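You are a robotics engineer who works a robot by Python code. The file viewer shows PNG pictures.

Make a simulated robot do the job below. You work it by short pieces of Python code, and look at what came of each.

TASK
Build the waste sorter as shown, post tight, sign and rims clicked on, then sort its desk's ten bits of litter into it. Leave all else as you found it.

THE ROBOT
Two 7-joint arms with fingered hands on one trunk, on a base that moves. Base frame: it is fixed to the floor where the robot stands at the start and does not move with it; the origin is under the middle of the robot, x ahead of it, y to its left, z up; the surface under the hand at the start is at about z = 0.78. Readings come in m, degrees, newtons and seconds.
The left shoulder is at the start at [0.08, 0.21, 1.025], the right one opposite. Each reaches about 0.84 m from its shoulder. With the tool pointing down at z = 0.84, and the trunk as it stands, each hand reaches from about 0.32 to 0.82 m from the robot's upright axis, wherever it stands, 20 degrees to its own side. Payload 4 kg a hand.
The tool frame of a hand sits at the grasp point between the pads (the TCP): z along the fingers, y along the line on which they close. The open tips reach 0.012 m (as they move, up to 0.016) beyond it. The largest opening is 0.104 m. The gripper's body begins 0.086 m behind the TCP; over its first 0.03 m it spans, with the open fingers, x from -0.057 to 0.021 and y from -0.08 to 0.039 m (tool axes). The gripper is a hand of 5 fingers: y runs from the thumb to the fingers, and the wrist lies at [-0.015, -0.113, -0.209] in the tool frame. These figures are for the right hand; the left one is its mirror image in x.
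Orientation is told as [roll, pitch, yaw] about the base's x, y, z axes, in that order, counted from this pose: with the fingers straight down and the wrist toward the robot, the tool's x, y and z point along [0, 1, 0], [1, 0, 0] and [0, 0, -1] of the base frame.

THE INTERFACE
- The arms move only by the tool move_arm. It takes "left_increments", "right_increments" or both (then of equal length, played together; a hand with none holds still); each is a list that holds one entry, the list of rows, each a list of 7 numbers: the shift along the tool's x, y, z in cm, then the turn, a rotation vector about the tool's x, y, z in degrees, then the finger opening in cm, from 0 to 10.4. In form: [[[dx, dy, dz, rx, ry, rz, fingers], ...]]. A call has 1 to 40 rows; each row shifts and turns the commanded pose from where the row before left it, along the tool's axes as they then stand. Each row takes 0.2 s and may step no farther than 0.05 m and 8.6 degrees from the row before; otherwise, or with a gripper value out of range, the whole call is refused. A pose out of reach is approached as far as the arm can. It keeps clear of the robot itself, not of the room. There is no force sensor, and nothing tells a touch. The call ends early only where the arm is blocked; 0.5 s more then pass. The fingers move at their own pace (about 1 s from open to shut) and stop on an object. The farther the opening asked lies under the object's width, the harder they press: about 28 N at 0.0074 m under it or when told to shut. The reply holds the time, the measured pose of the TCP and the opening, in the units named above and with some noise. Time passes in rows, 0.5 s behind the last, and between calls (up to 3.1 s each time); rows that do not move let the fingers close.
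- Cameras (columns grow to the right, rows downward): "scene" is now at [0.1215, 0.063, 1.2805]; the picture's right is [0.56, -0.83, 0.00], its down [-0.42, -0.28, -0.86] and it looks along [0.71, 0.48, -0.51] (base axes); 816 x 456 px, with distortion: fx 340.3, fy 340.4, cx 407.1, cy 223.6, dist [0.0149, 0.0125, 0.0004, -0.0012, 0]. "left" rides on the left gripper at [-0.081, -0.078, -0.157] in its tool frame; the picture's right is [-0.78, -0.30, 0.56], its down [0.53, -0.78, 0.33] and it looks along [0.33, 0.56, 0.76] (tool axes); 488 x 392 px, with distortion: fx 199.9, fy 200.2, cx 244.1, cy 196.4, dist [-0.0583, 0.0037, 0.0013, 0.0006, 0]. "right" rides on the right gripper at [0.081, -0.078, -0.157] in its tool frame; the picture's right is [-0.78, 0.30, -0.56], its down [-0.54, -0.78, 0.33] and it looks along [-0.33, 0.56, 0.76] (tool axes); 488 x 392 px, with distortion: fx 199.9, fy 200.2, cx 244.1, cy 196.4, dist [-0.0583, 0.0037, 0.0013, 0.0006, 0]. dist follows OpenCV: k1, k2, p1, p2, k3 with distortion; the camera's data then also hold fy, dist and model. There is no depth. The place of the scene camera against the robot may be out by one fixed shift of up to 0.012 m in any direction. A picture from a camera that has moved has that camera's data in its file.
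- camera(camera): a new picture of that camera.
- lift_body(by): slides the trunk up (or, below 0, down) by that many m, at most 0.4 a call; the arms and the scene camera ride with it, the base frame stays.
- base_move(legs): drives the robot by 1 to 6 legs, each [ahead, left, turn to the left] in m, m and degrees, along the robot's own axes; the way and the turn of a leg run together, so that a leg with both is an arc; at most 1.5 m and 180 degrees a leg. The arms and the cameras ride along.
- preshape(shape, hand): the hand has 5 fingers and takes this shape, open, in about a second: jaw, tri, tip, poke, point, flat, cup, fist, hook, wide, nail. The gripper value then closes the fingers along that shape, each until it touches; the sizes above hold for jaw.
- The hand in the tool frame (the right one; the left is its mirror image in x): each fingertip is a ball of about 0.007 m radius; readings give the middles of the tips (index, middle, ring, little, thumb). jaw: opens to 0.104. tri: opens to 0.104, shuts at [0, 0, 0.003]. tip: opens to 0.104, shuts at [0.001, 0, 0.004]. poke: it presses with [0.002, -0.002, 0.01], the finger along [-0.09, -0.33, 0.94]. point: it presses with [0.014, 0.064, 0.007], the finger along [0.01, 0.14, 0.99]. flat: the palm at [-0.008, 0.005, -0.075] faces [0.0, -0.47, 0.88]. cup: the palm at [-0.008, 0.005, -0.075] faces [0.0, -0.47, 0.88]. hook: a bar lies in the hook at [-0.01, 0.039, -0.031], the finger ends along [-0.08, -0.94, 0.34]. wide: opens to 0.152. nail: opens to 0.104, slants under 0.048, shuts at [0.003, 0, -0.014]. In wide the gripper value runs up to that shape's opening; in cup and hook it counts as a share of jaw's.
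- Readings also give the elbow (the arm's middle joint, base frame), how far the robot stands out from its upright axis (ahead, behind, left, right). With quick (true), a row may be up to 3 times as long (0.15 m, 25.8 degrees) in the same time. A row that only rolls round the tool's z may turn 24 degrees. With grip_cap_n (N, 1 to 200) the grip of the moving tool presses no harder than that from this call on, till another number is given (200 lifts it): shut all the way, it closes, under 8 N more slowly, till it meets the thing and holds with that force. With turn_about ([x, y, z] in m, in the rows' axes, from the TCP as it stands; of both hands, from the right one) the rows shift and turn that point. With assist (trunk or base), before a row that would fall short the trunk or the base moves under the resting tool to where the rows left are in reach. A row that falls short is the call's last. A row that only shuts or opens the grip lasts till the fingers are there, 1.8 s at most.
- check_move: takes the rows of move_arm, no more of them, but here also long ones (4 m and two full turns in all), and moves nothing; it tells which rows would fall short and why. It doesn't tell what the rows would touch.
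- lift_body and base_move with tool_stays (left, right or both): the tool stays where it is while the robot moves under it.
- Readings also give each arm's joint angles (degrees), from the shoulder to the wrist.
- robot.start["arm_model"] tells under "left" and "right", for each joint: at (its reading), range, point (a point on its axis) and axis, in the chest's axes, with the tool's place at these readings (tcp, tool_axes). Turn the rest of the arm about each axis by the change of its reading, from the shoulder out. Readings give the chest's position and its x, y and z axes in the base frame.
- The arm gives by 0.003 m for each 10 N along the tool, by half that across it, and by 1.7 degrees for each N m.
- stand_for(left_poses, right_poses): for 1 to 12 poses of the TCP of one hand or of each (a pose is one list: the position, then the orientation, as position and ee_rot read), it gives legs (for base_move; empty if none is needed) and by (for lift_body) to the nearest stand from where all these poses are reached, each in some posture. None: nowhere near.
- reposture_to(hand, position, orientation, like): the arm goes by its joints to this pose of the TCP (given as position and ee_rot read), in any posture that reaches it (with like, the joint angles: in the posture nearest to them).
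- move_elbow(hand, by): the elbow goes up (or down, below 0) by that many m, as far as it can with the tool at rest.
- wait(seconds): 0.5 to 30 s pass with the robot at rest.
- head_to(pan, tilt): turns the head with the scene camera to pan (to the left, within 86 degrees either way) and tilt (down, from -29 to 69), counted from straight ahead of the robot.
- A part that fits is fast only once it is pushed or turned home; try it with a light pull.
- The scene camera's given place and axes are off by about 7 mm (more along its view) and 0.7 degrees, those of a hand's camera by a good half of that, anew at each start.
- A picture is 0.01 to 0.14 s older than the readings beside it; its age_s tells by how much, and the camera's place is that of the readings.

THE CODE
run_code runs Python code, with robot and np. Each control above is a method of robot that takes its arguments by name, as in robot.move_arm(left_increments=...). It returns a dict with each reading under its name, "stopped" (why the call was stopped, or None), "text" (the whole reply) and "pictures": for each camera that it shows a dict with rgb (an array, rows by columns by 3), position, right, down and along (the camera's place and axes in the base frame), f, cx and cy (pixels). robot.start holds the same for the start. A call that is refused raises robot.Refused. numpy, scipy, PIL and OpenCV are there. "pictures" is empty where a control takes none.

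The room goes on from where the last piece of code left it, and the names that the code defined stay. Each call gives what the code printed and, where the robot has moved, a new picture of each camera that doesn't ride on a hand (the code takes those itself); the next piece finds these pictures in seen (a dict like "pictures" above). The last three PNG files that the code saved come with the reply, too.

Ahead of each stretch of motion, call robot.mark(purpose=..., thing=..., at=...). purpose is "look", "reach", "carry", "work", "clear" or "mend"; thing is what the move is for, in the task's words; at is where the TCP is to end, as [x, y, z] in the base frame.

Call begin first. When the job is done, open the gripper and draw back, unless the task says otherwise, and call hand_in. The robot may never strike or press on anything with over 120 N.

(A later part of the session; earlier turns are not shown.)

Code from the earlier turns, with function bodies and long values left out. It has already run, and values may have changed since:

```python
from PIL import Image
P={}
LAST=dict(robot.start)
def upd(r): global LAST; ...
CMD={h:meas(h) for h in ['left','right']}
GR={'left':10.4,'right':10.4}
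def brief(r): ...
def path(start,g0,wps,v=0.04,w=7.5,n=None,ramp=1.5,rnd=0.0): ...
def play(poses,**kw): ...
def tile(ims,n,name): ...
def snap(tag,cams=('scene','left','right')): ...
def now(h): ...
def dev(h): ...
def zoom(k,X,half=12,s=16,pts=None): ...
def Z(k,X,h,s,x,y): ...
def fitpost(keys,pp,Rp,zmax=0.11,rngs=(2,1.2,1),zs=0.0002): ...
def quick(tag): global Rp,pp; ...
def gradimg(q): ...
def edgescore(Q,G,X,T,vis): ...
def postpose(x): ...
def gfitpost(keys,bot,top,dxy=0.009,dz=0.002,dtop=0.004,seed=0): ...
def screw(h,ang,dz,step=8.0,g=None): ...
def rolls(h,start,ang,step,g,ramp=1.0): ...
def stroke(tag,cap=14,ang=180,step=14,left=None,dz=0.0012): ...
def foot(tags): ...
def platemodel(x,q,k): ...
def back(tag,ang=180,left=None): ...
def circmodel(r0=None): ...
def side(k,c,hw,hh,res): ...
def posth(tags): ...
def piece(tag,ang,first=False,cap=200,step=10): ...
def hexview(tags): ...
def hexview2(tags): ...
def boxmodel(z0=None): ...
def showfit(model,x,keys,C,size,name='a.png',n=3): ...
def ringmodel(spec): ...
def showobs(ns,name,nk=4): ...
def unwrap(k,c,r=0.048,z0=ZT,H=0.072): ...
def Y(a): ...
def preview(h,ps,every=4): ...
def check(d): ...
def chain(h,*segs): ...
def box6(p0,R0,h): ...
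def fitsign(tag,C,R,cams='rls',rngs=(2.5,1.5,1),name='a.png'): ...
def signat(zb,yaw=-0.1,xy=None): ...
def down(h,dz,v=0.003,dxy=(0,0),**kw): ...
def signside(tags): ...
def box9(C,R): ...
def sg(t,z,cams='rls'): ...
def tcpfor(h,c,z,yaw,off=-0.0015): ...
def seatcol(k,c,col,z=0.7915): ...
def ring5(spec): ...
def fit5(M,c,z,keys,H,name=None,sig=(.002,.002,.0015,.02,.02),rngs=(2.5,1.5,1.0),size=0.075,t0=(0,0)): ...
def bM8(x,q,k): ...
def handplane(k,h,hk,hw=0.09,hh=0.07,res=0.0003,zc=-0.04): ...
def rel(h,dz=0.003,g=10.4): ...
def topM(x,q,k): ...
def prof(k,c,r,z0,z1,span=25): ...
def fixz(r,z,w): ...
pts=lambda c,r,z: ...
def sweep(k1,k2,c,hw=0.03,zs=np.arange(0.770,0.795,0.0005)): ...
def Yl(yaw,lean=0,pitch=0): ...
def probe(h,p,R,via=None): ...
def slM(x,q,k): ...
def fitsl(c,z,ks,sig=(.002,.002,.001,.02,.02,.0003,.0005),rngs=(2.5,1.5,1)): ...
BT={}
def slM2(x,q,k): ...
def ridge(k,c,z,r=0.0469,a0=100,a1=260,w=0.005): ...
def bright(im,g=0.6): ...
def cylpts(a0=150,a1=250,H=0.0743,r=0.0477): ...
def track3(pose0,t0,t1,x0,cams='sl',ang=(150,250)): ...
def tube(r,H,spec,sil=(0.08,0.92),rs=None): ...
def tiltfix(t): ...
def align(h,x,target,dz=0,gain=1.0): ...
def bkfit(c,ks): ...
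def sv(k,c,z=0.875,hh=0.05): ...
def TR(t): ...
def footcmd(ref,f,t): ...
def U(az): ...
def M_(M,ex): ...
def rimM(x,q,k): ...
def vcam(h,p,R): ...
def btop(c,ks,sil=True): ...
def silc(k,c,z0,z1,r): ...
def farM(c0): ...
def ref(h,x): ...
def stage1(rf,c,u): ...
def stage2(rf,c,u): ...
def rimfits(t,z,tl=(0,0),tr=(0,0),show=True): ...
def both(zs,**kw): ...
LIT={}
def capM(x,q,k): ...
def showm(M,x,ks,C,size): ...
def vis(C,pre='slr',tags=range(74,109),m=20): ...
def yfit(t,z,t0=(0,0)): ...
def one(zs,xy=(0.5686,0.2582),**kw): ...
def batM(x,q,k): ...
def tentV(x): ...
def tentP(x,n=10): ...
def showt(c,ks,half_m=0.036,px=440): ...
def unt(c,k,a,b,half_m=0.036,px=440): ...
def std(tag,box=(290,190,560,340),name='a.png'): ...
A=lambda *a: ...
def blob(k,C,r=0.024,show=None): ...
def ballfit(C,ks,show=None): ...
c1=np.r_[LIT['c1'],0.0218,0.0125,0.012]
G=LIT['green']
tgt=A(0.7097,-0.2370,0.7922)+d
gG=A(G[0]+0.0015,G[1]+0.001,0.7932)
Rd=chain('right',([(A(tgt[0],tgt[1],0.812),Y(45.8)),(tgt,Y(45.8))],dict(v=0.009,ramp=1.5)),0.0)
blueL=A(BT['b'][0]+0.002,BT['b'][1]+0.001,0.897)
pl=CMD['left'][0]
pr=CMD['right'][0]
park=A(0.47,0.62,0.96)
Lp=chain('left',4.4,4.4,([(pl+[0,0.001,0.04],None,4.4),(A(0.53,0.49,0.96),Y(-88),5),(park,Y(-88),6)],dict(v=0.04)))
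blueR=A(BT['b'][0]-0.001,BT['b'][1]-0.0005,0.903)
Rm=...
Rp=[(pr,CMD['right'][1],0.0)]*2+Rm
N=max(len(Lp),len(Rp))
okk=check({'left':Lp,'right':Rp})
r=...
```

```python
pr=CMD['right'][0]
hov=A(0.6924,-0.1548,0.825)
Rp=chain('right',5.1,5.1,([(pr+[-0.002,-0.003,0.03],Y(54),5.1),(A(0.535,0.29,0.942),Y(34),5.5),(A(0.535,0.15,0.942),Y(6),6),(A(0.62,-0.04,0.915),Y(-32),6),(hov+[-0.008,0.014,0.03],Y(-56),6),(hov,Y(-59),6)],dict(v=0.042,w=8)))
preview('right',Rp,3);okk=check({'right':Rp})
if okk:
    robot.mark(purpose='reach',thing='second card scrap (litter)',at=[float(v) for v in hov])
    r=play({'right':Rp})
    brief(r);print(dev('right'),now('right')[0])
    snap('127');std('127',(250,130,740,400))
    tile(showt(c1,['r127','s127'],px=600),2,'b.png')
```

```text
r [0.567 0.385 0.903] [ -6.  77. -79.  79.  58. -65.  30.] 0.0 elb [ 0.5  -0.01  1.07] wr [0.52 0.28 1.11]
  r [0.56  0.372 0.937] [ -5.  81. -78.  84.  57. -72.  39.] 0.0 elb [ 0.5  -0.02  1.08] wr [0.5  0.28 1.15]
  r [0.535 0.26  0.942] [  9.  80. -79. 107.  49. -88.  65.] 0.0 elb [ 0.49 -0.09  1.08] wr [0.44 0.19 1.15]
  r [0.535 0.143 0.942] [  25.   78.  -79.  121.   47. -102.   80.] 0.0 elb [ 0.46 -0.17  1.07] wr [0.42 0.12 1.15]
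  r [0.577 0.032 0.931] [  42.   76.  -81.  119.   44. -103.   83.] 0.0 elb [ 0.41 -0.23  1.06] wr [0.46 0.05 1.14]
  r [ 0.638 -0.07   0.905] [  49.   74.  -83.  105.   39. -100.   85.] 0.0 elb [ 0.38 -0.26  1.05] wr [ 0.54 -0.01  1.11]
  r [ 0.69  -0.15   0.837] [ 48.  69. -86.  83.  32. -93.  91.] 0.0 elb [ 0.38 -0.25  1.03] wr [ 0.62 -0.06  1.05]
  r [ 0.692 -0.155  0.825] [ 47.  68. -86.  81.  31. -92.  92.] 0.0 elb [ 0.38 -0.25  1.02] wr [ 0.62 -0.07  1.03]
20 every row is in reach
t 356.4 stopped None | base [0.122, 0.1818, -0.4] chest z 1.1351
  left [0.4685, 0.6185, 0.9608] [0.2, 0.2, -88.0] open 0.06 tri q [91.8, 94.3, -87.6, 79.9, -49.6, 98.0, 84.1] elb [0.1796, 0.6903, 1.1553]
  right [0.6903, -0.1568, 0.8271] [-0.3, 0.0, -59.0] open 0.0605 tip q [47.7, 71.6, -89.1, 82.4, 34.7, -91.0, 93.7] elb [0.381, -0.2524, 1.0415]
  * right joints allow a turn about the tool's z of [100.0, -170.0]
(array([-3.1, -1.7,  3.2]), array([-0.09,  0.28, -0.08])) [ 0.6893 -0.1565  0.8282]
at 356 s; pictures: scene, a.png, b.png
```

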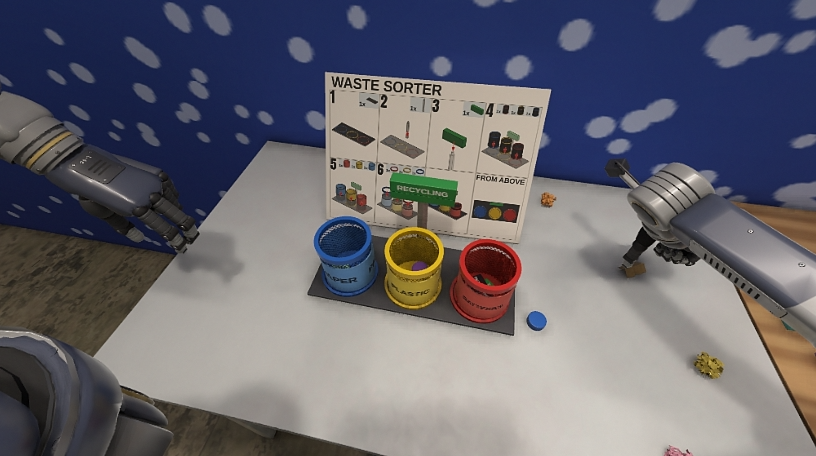

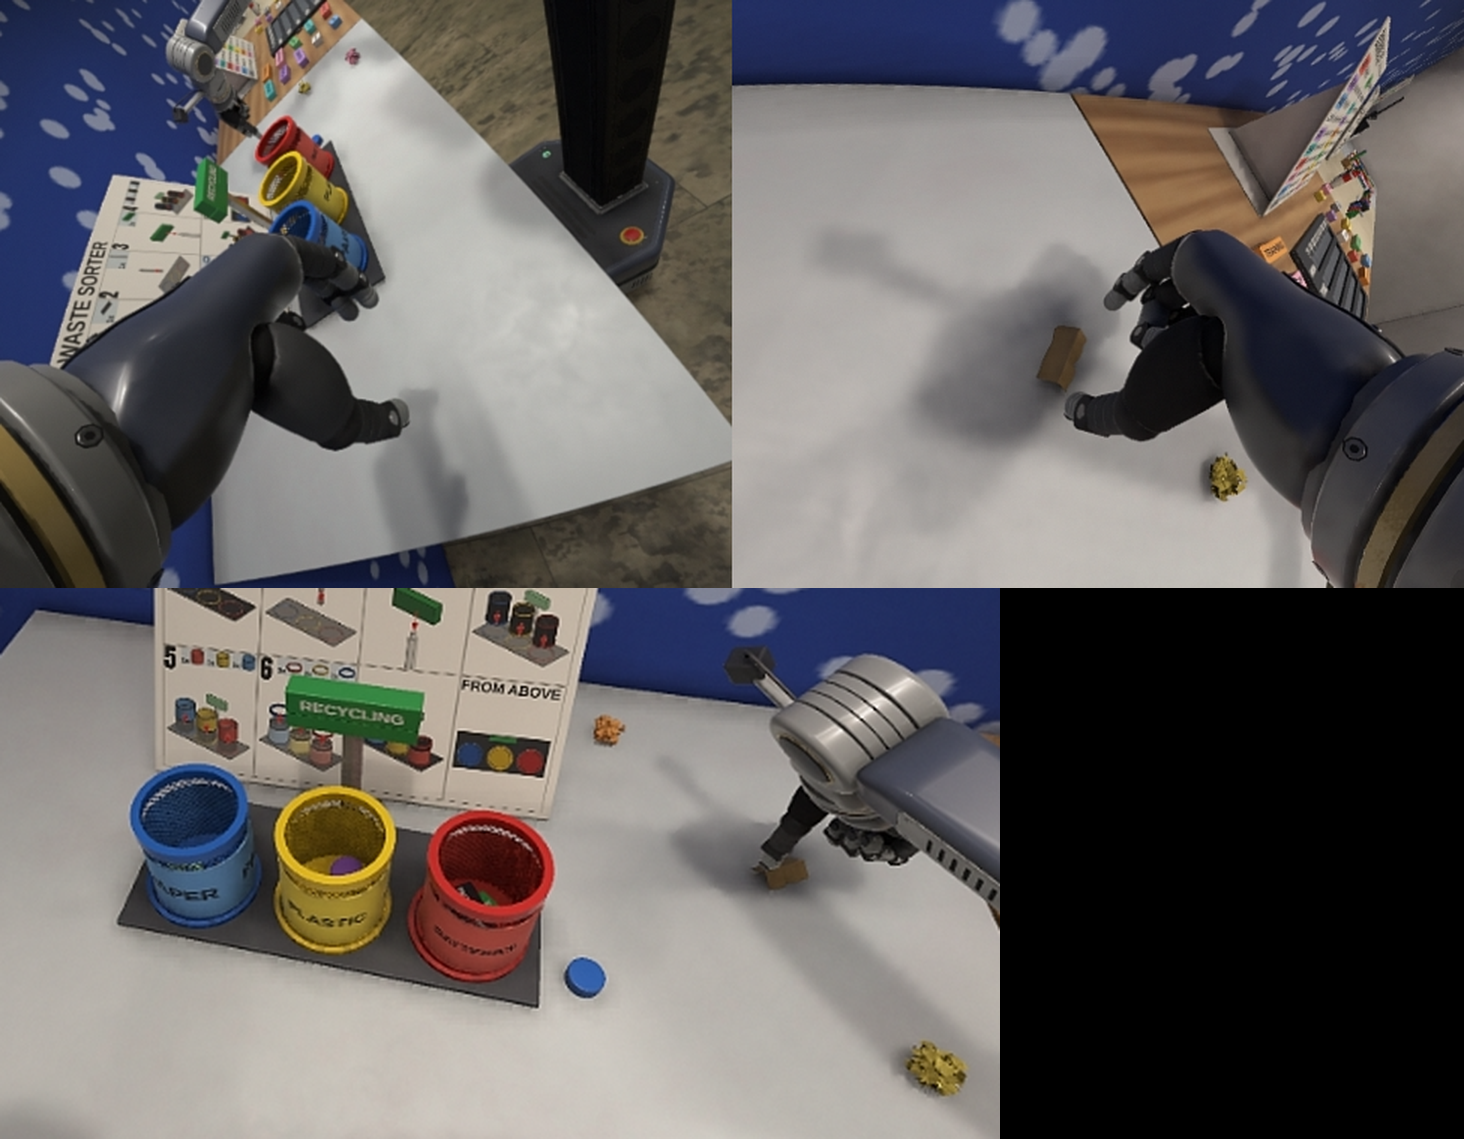

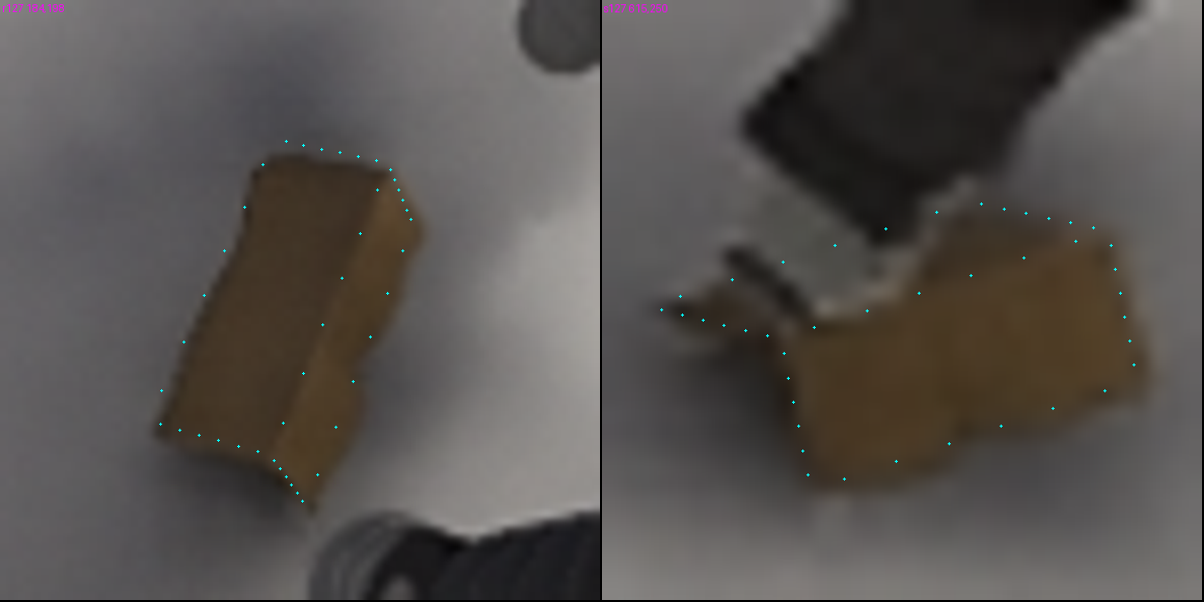

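```python
tgt=A(0.6939,-0.1526,0.7894)
robot.mark(purpose='reach',thing='second card scrap (litter)',at=[0.6914,-0.1543,0.792])
Rp=chain('right',([(A(tgt[0],tgt[1],0.809),None),(tgt,None)],dict(v=0.01,ramp=1.2)),0.0)
r=play({'right':Rp},grip_cap_n=8);print(r['t'],r['stopped'],r['right_opening'],now('right')[0],r['right_fingertips'][0],r['right_fingertips'][4]);snap('128')
if not r['stopped'] and 0.033<r['right_opening']<0.046:
    blueR=A(BT['b'][0]-0.001,BT['b'][1]+0.0005,0.904)
    Rp=path(CMD['right'],0,[(tgt+[0,0,0.025],None),(A(0.63,-0.05,0.905),Y(-35)),(A(0.54,0.13,0.942),Y(3)),(A(0.535,0.29,0.942),Y(34)),(blueR+[-0.006,-0.013,0.032],Y(48)),(blueR,Y(50))],v=0.04,w=8,ramp=2)
    if check({'right':Rp}):
        robot.mark(purpose='carry',thing='second card scrap to the blue PAPER basket',at=[float(v) for v in blueR])
        r=play({'right':Rp});brief(r);print(dev('right'),now('right')[0])
snap('129');std('129',(250,130,740,400))
Image.fromarray(P['r128']['rgb']).resize((976,784),Image.LANCZOS).save('b.png')
```

```text
359.4 None 0.0396 [ 0.6935 -0.1538  0.792 ] [-0.0001, 0.0264, 0.0044] [0.0001, -0.0276, 0.0033]
19 every row is in reach
t 363.6 stopped None | base [0.122, 0.1818, -0.4] chest z 1.1339
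  left [0.4684, 0.6186, 0.9607] [0.2, 0.2, -88.0] open 0.06 tri q [91.9, 94.5, -87.5, 80.2, -49.5, 98.0, 84.4] elb [0.1766, 0.6894, 1.1566]
  right [0.5669, 0.3857, 0.9051] [-0.1, 0.5, 50.0] open 0.0396 tip q [-7.8, 79.9, -81.4, 79.4, 56.2, -66.9, 38.7] elb [0.5011, -0.0093, 1.0802]
  * right joints allow a turn about the tool's z of [110.0, -100.0]
(array([0.1, 0.5, 0.2]), array([-0.47,  0.17,  0.07])) [0.5668 0.3866 0.9042]
at 364 s; pictures: scene, a.png, b.png
```

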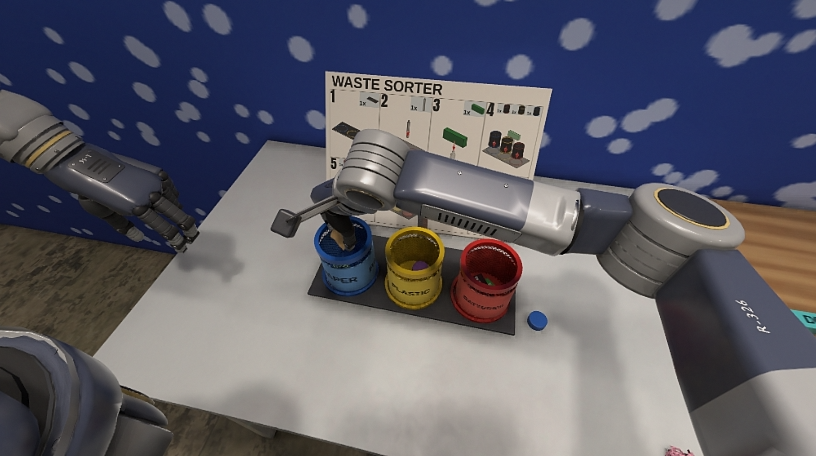

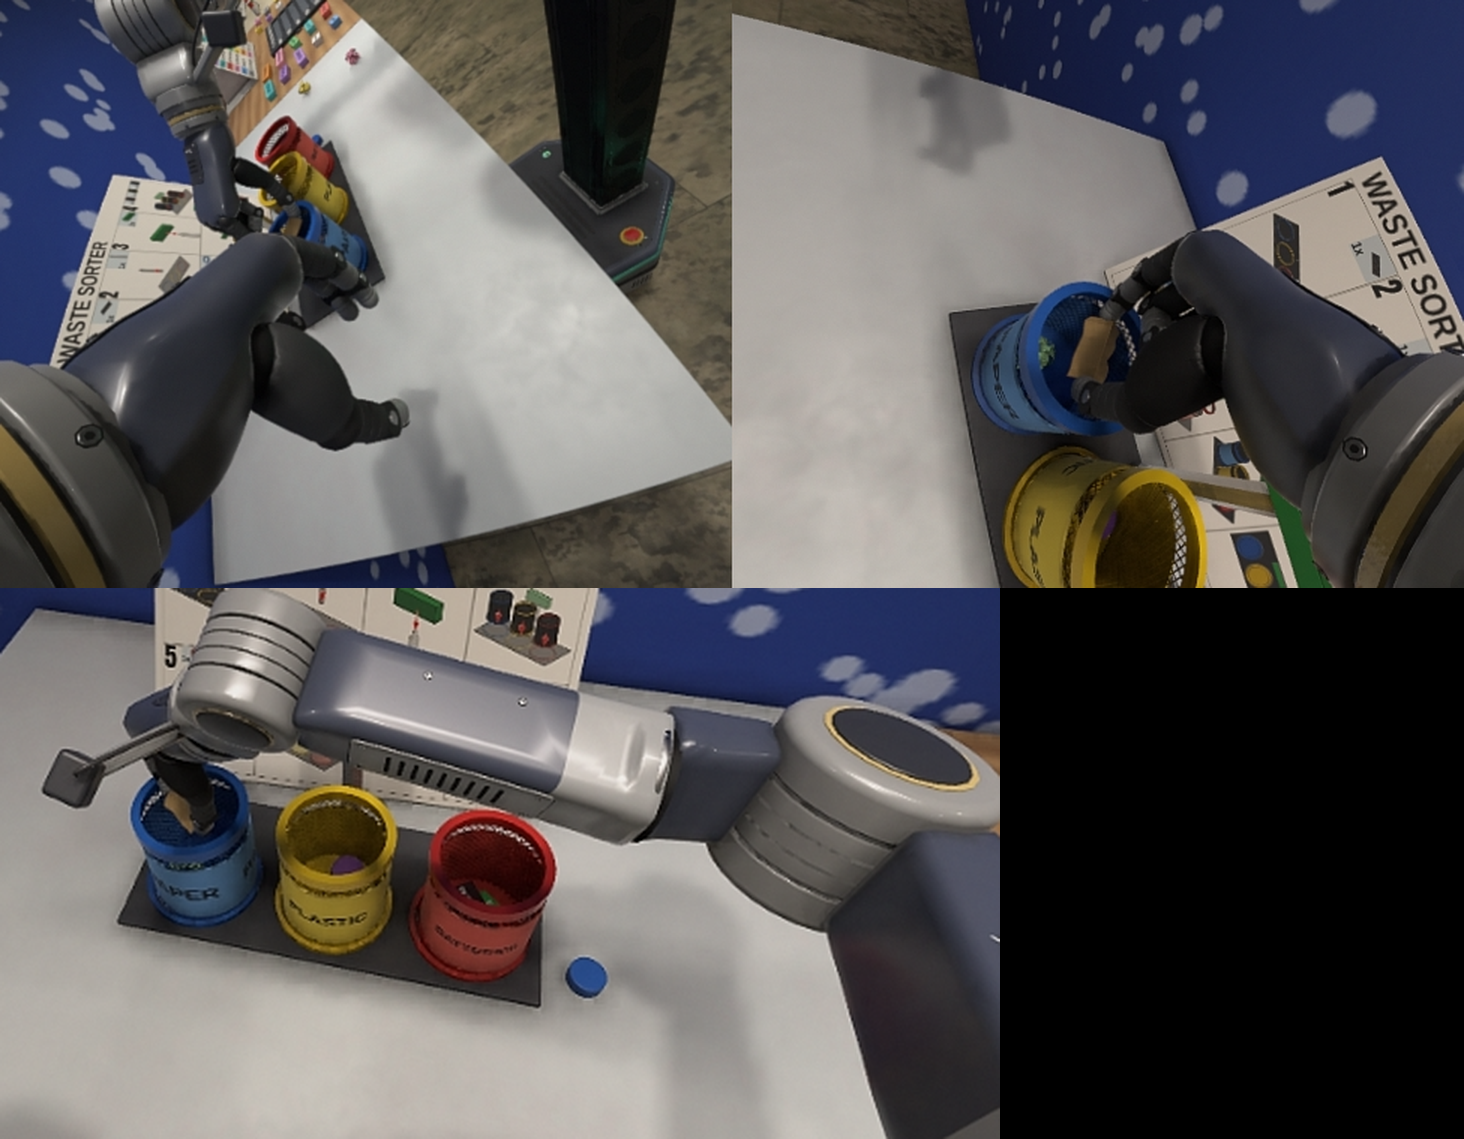

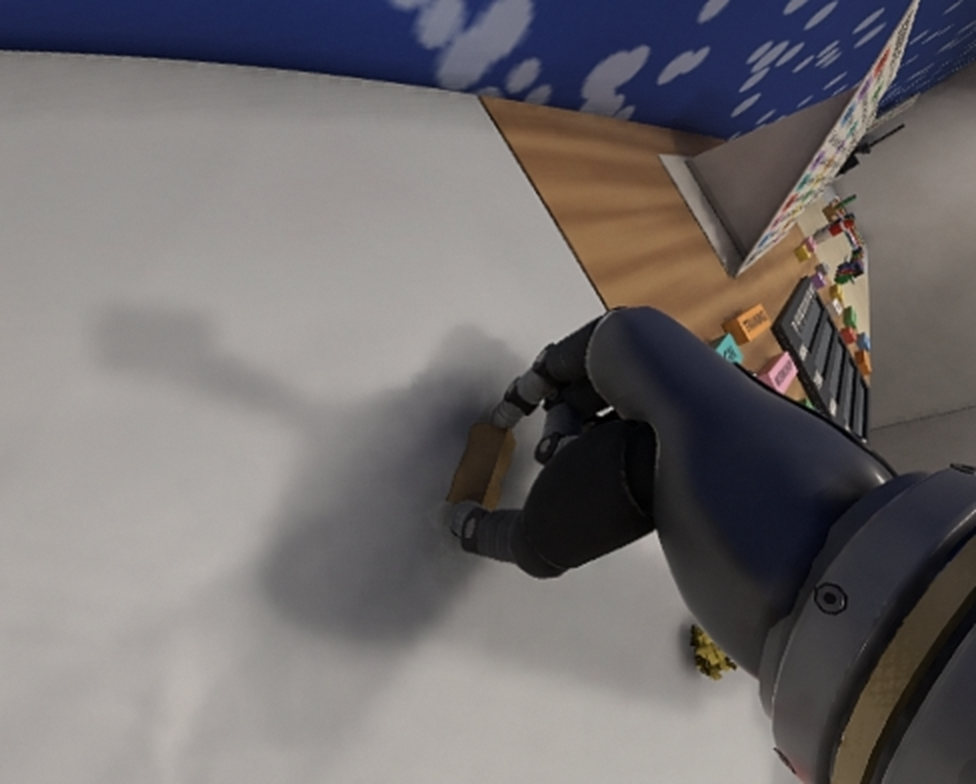

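```python
pr=CMD['right'][0];B=LIT['yellow']
hov=A(B[0],B[1]+0.001,0.832)
Rp=chain('right',5.1,5.1,([(pr+[-0.002,-0.003,0.03],Y(50),5.1),(A(0.535,0.29,0.942),Y(48),5.5),(A(0.525,0.08,0.94),Y(42),7),(hov+[0,0.05,0.05],Y(32),9.5),(hov,Y(30),10.4)],dict(v=0.044,w=8,ramp=2)))
preview('right',Rp,3);okk=check({'right':Rp})
if okk:
    robot.mark(purpose='reach',thing='yellow paper ball (litter)',at=[float(B[0]),float(B[1]),0.794])
    r=play({'right':Rp})
    if not r['stopped']: r=upd(robot.preshape(shape='tri',hand='right'));GR['right']=10.4
    brief(r);print(dev('right'),now('right')[0])
    snap('130');std('130',(250,130,760,430))
    sh=[];print(ballfit(B,['r130','r127','r119'],sh));tile(sh,3,'b.png')
```

```text
r [0.567 0.386 0.904] [ -7.  79. -82.  80.  56. -66.  39.] 0.0 elb [ 0.5  -0.01  1.08] wr [0.51 0.29 1.11]
  r [0.56  0.373 0.937] [ -5.  83. -79.  84.  58. -71.  40.] 0.0 elb [ 0.5  -0.02  1.09] wr [0.5  0.28 1.15]
  r [0.532 0.251 0.942] [ 17.  80. -79. 108.  59. -76.  43.] 0.0 elb [ 0.48 -0.13  1.08] wr [0.47 0.16 1.15]
  r [0.526 0.125 0.941] [ 45.  77. -78. 122.  66. -75.  32.] 0.0 elb [ 0.4  -0.25  1.06] wr [0.45 0.04 1.15]
  r [ 0.522 -0.     0.933] [ 74.  73. -78. 125.  76. -73.   9.] 0.0 elb [ 0.27 -0.31  1.04] wr [ 0.44 -0.08  1.14]
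  r [ 0.52  -0.123  0.903] [ 94.  68. -81. 116.  84. -72. -17.] 0.0 elb [ 0.17 -0.3   1.02] wr [ 0.43 -0.2   1.11]
  r [ 0.519 -0.217  0.84 ] [102.  62. -85. 101.  85. -69. -37.] 0.0 elb [ 0.13 -0.28  0.99] wr [ 0.43 -0.29  1.05]
  r [ 0.519 -0.223  0.832] [102.  61. -85.  99.  84. -69. -39.] 0.0 elb [ 0.13 -0.28  0.99] wr [ 0.43 -0.29  1.04]
20 every row is in reach
t 369.5 stopped None | base [0.122, 0.1818, -0.4] chest z 1.1352
  left [0.4685, 0.6173, 0.9604] [0.1, 0.4, -88.0] open 0.06 tri q [91.6, 94.3, -87.7, 79.8, -49.7, 97.9, 84.1] elb [0.1799, 0.6898, 1.1569]
  right [0.5177, -0.2227, 0.8347] [-0.1, -0.1, 29.6] open 0.1005 tri q [102.2, 60.9, -85.4, 100.0, 83.7, -68.7, -38.0] elb [0.1277, -0.278, 0.9851]
(array([-1.6, -0.4,  1.5]), array([-0.19, -0.06, -0.41])) [ 0.5175 -0.2237  0.8335]
   r130 res 1.7 r 19.6  horiz width 39.9 (dir 73) other 37.6
   r127 res 1.3 r 16.8  horiz width 39.3 (dir 131) other 31.5
   r119 res 1.0 r 18.1  horiz width 37.2 (dir 38) other 37.8
[ 0.519  -0.2254  0.7938]
[ 0.519  -0.2254  0.7938]
at 370 s; pictures: scene, a.png, b.png
```

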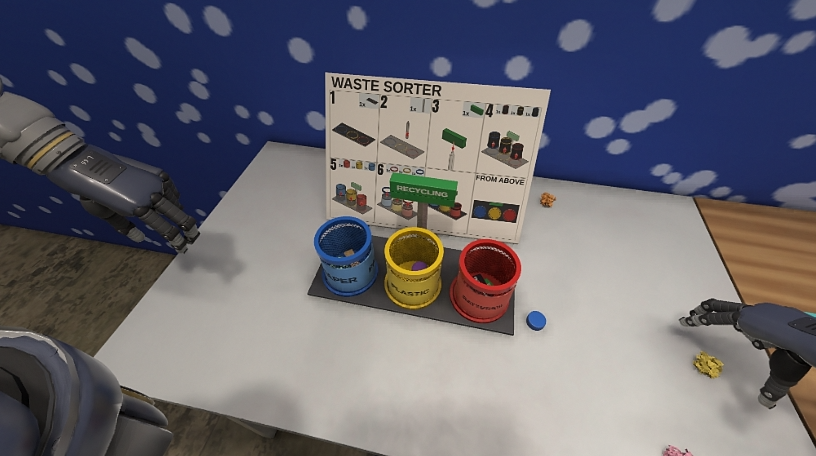

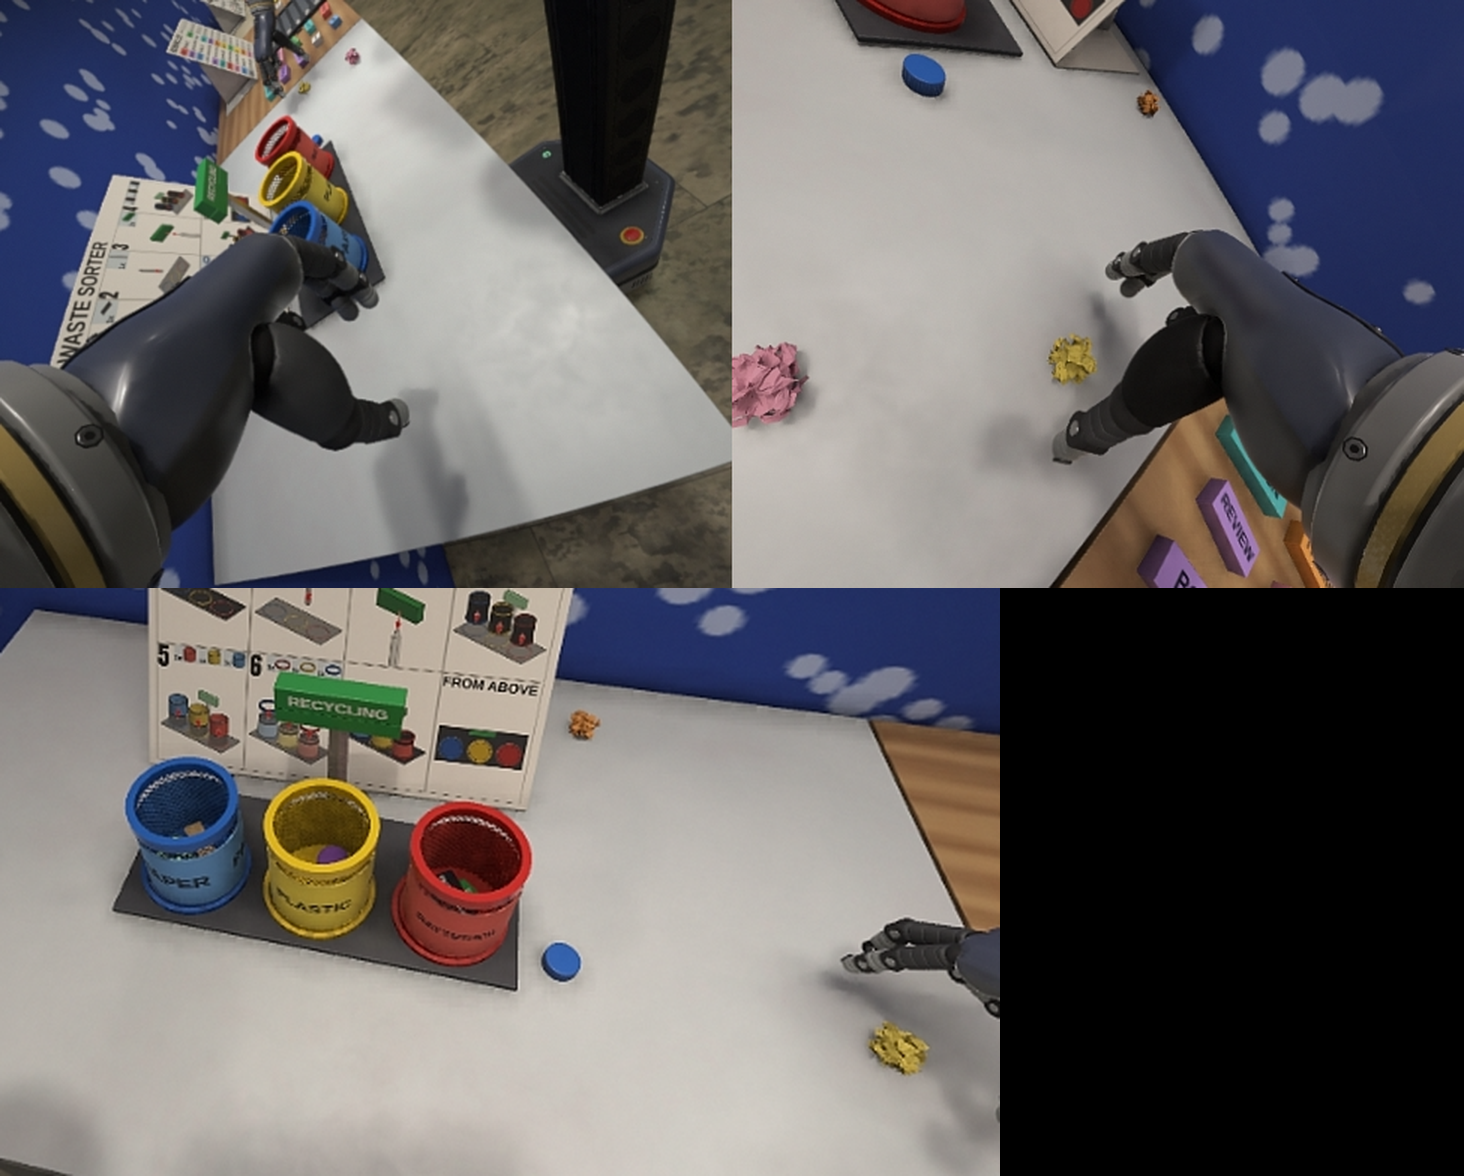

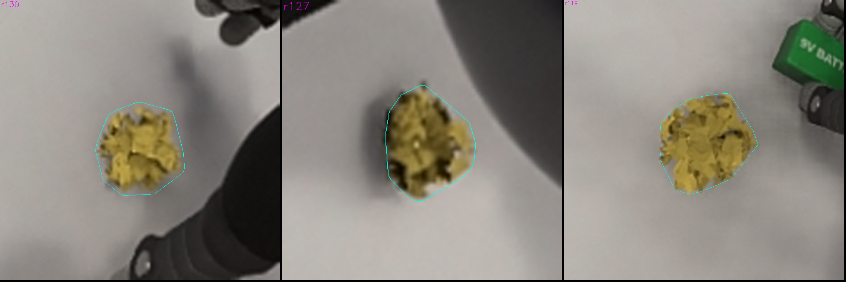

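```python
tgt=A(0.5202,-0.2246,0.7912)
robot.mark(purpose='reach',thing='yellow paper ball (litter)',at=[0.519,-0.225,0.7935])
Rp=chain('right',([(A(tgt[0],tgt[1],0.812),None,7.0),(tgt,None,5.8)],dict(v=0.013,ramp=1.2)),0.0)
r=play({'right':Rp},grip_cap_n=8);print(r['t'],r['stopped'],r['right_opening'],now('right')[0],r['right_fingertips']);snap('131')
blueB=A(BT['b'][0]-0.0005,BT['b'][1],0.897)
if not r['stopped'] and 0.02<r['right_opening']<0.042:
    Rp=path(CMD['right'],0,[(tgt+[0,0.003,0.028],None),(A(0.52,-0.10,0.90),Y(36)),(A(0.525,0.07,0.942),Y(43)),(A(0.536,0.29,0.944),Y(50)),(blueB+[-0.006,-0.013,0.04],Y(52)),(blueB,Y(52))],v=0.042,w=8,ramp=2)
    if check({'right':Rp}):
        robot.mark(purpose='carry',thing='yellow paper ball to the blue PAPER basket',at=[float(v) for v in blueB])
        r=play({'right':Rp});brief(r);print(dev('right'),now('right')[0])
snap('132');std('132',(250,130,760,430))
```

```text
372.6 None 0.0081 [ 0.5194 -0.2245  0.795 ] [[0.0096, 0.0074, 0.0054], [-0.0082, 0.0099, 0.0041], [-0.0247, -0.0065, -0.0551], [-0.0362, -0.0078, -0.0605], [0.0, -0.0176, 0.0043]]
at 373 s; pictures: scene, a.png
```

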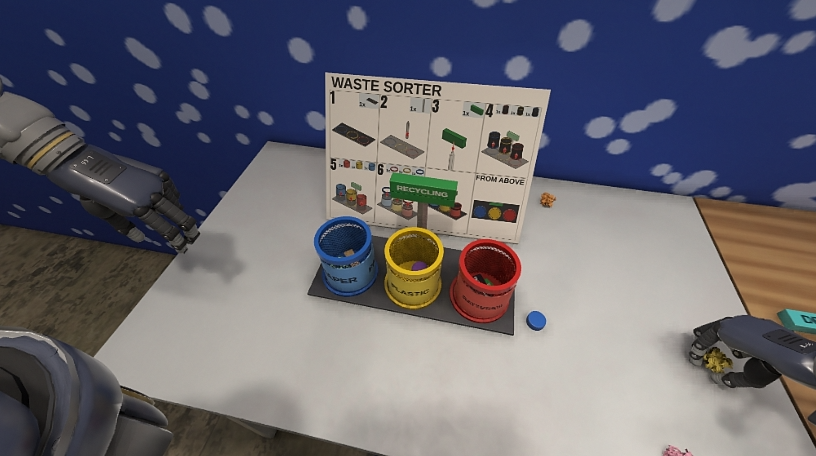

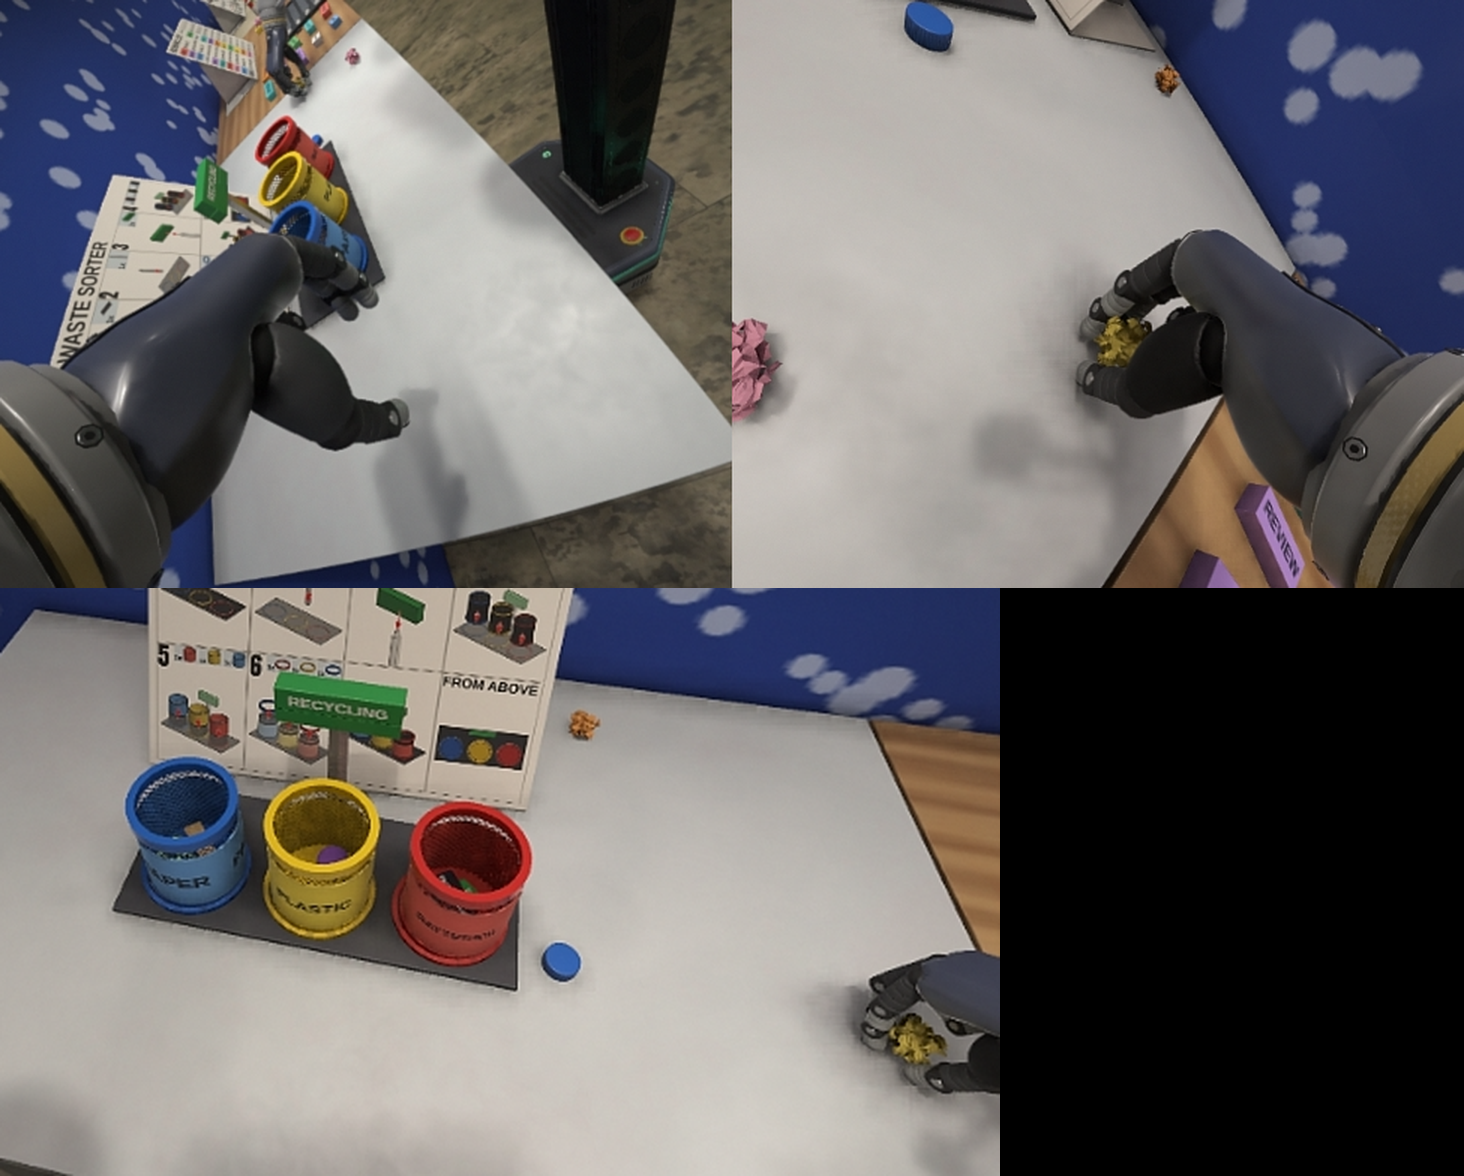

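```python
sh=[];X=ballfit(A(0.522,-0.225,0.81),['r132','s132'],sh)
p,R=now('right');print('in tool frame',R.T@(X-p))
tips=np.array(LAST['right_fingertips'])@R.T+p
tile([zoom('r132',X,45,9,np.vstack([tips,X])),zoom('s132',X,45,9,np.vstack([tips,X]))],2,'b.png')
tile([zoom('r131',X,45,9),zoom('l132',X,27,15)],2,'a.png')
```

```text
r132 res 0.1 r 19.1  horiz width 40.3 (dir 74) other 36.9
   s132 res 2.2 r 16.1  horiz width 29.9 (dir 33) other 32.8
[ 0.518  -0.2241  0.8173]
in tool frame [ 0.001  -0.001  -0.0223]
at 373 s; pictures: b.png, a.png
```

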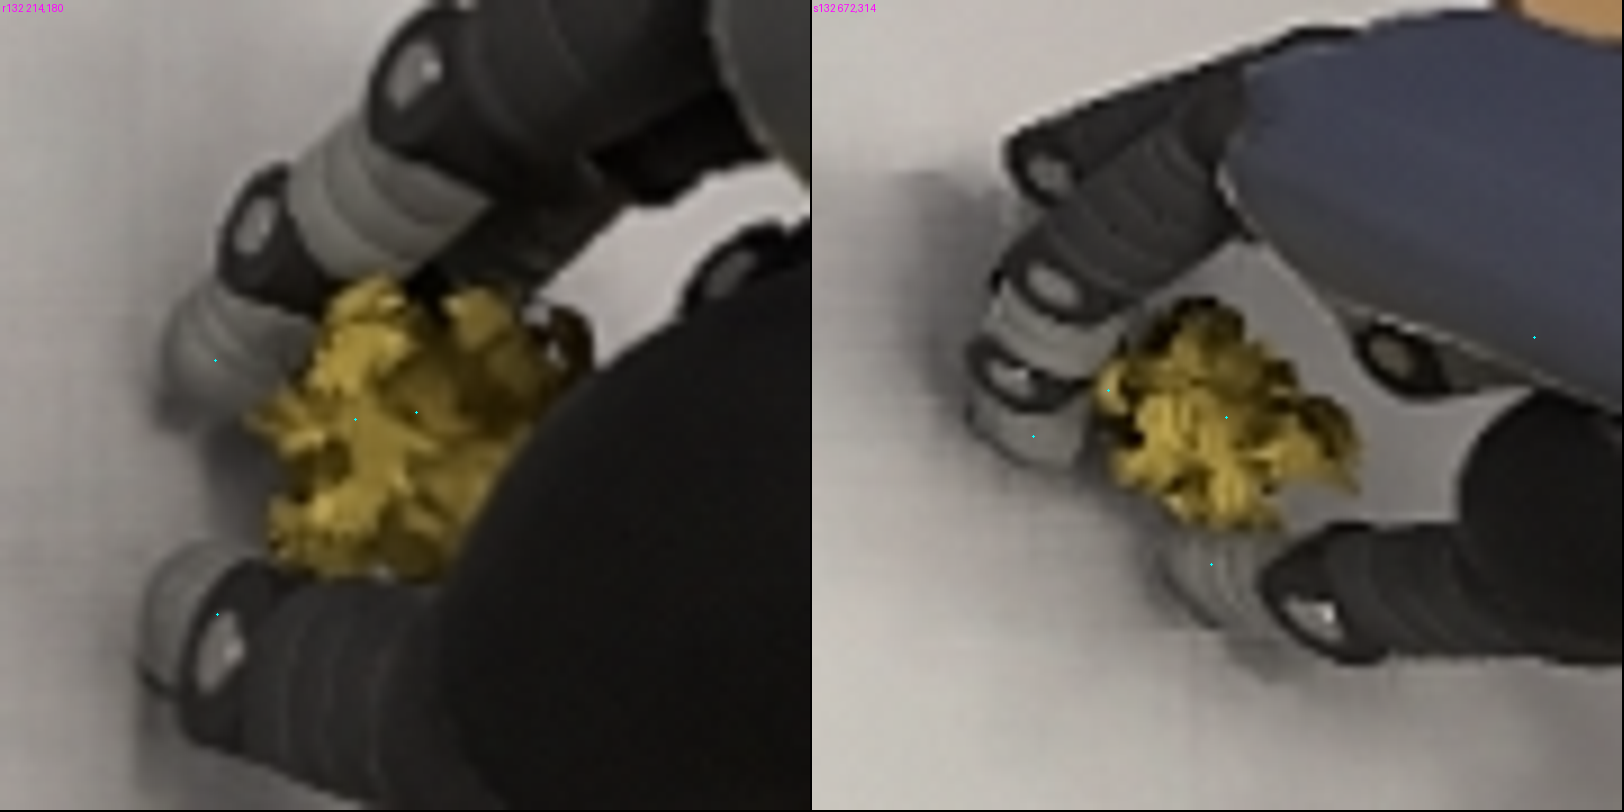

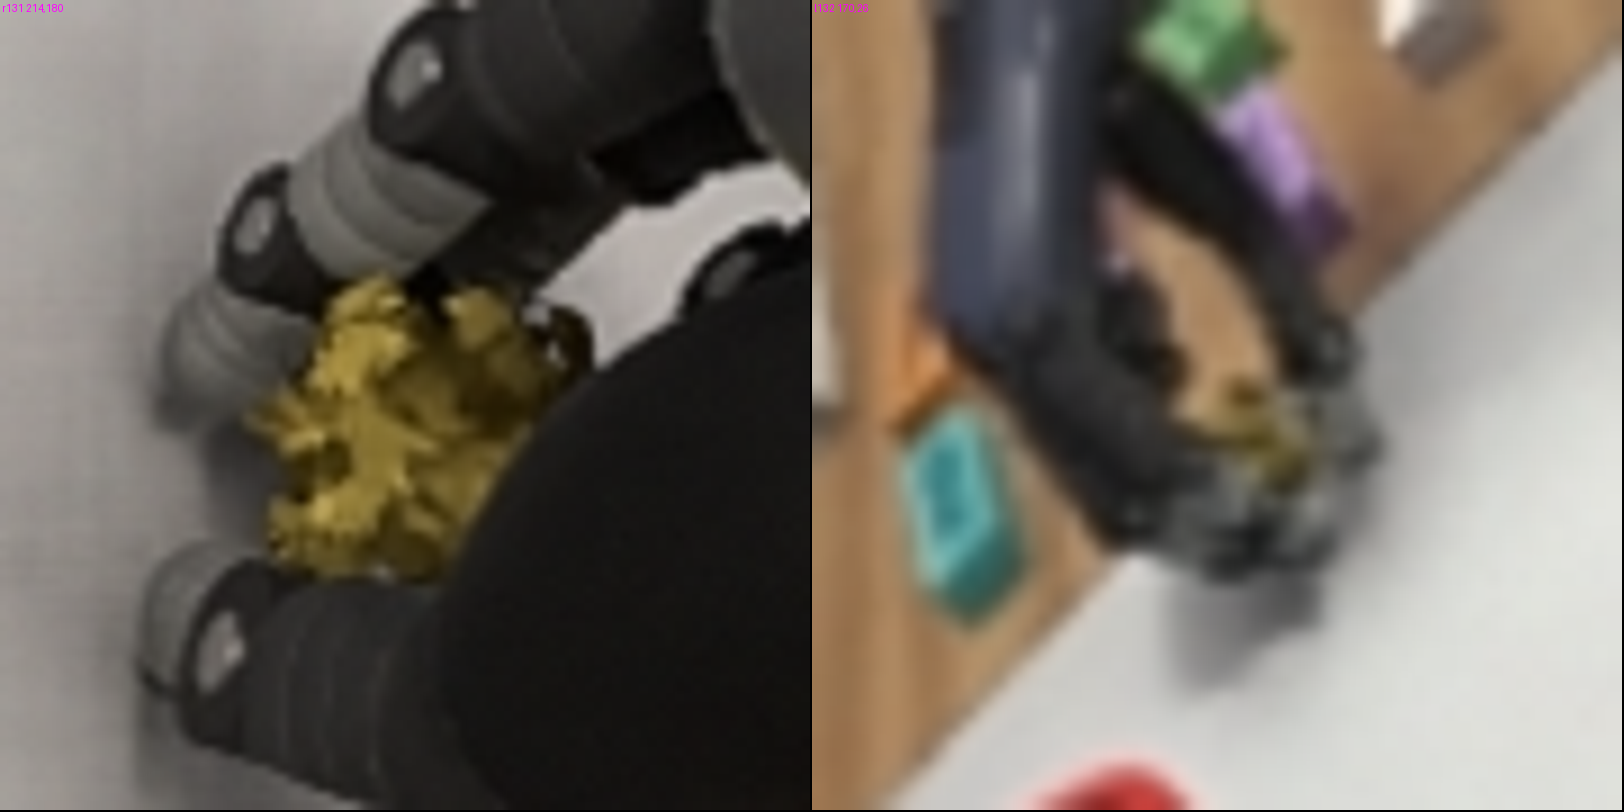

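```python
tgt=CMD['right'][0];blueB=A(BT['b'][0]-0.0005,BT['b'][1],0.896)
full=path(CMD['right'],0,[(tgt+[0,0.003,0.025],None),(A(0.50,-0.12,0.86),Y(35)),(A(0.475,0.06,0.90),Y(45)),(A(0.475,0.25,0.932),Y(52)),(A(0.525,0.35,0.936),Y(54)),(blueB+[-0.005,-0.005,0.03],Y(54)),(blueB,Y(54))],v=0.034,w=8,ramp=3)
print(len(full));preview('right',full,4)
if check({'right':full}):
    robot.mark(purpose='carry',thing='yellow paper ball to the blue PAPER basket',at=[float(v) for v in blueB])
    r=play({'right':full});brief(r);print(dev('right'),now('right')[0],r['right_fingertips'])
snap('133');std('133',(250,130,760,430))
```

```text
25
  r [ 0.52  -0.224  0.797] [103.  57. -89.  97.  81. -66. -42.] 0.0 elb [ 0.13 -0.27  0.97] wr [ 0.43 -0.29  1.01]
  r [ 0.505 -0.146  0.853] [102.  60. -88. 114.  79. -70. -27.] 0.0 elb [ 0.13 -0.28  0.98] wr [ 0.42 -0.22  1.06]
  r [ 0.482 -0.021  0.884] [ 88.  60. -89. 130.  69. -73.  -3.] 0.0 elb [ 0.19 -0.29  0.99] wr [ 0.41 -0.11  1.09]
  r [0.475 0.106 0.909] [ 53.  63. -83. 132.  57. -80.  25.] 0.0 elb [ 0.35 -0.26  1.  ] wr [0.41 0.01 1.12]
  r [0.475 0.234 0.931] [ 19.  70. -76. 120.  53. -84.  41.] 0.0 elb [ 0.47 -0.14  1.03] wr [0.42 0.14 1.14]
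  r [0.525 0.35  0.936] [ -3.  75. -73.  93.  53. -77.  36.] 0.0 elb [ 0.5  -0.04  1.05] wr [0.47 0.25 1.15]
  r [0.567 0.386 0.896] [ -8.  73. -75.  78.  52. -68.  30.] 0.0 elb [ 0.49 -0.01  1.04] wr [0.51 0.28 1.11]
  r [0.567 0.386 0.896] [ -8.  73. -75.  78.  52. -68.  30.] 0.0 elb [ 0.49 -0.01  1.04] wr [0.51 0.28 1.11]
25 every row is in reach
t 378.2 stopped None | base [0.122, 0.1818, -0.4] chest z 1.1362
  left [0.4682, 0.6187, 0.9593] [0.1, 0.3, -88.0] open 0.06 tri q [91.9, 94.3, -87.7, 80.2, -49.7, 97.8, 84.2] elb [0.181, 0.6901, 1.1578]
  right [0.5701, 0.3867, 0.8968] [0.0, 0.3, 53.7] open 0.0 tri q [-8.2, 73.5, -75.0, 78.3, 52.4, -68.3, 30.3] elb [0.4934, -0.0096, 1.0465]
  * right joints allow a turn about the tool's z of [120.0, -90.0]
(array([ 2.2, -0. ,  0.9]), array([-0.35,  0.21, -0.37])) [0.5694 0.3856 0.8969] [[0.0075, 0.002, 0.0038], [-0.0091, 0.003, 0.0034], [-0.0257, -0.0036, -0.0647], [-0.0368, -0.0057, -0.0699], [-0.0002, -0.0052, 0.0015]]
at 378 s; pictures: scene, a.png
```

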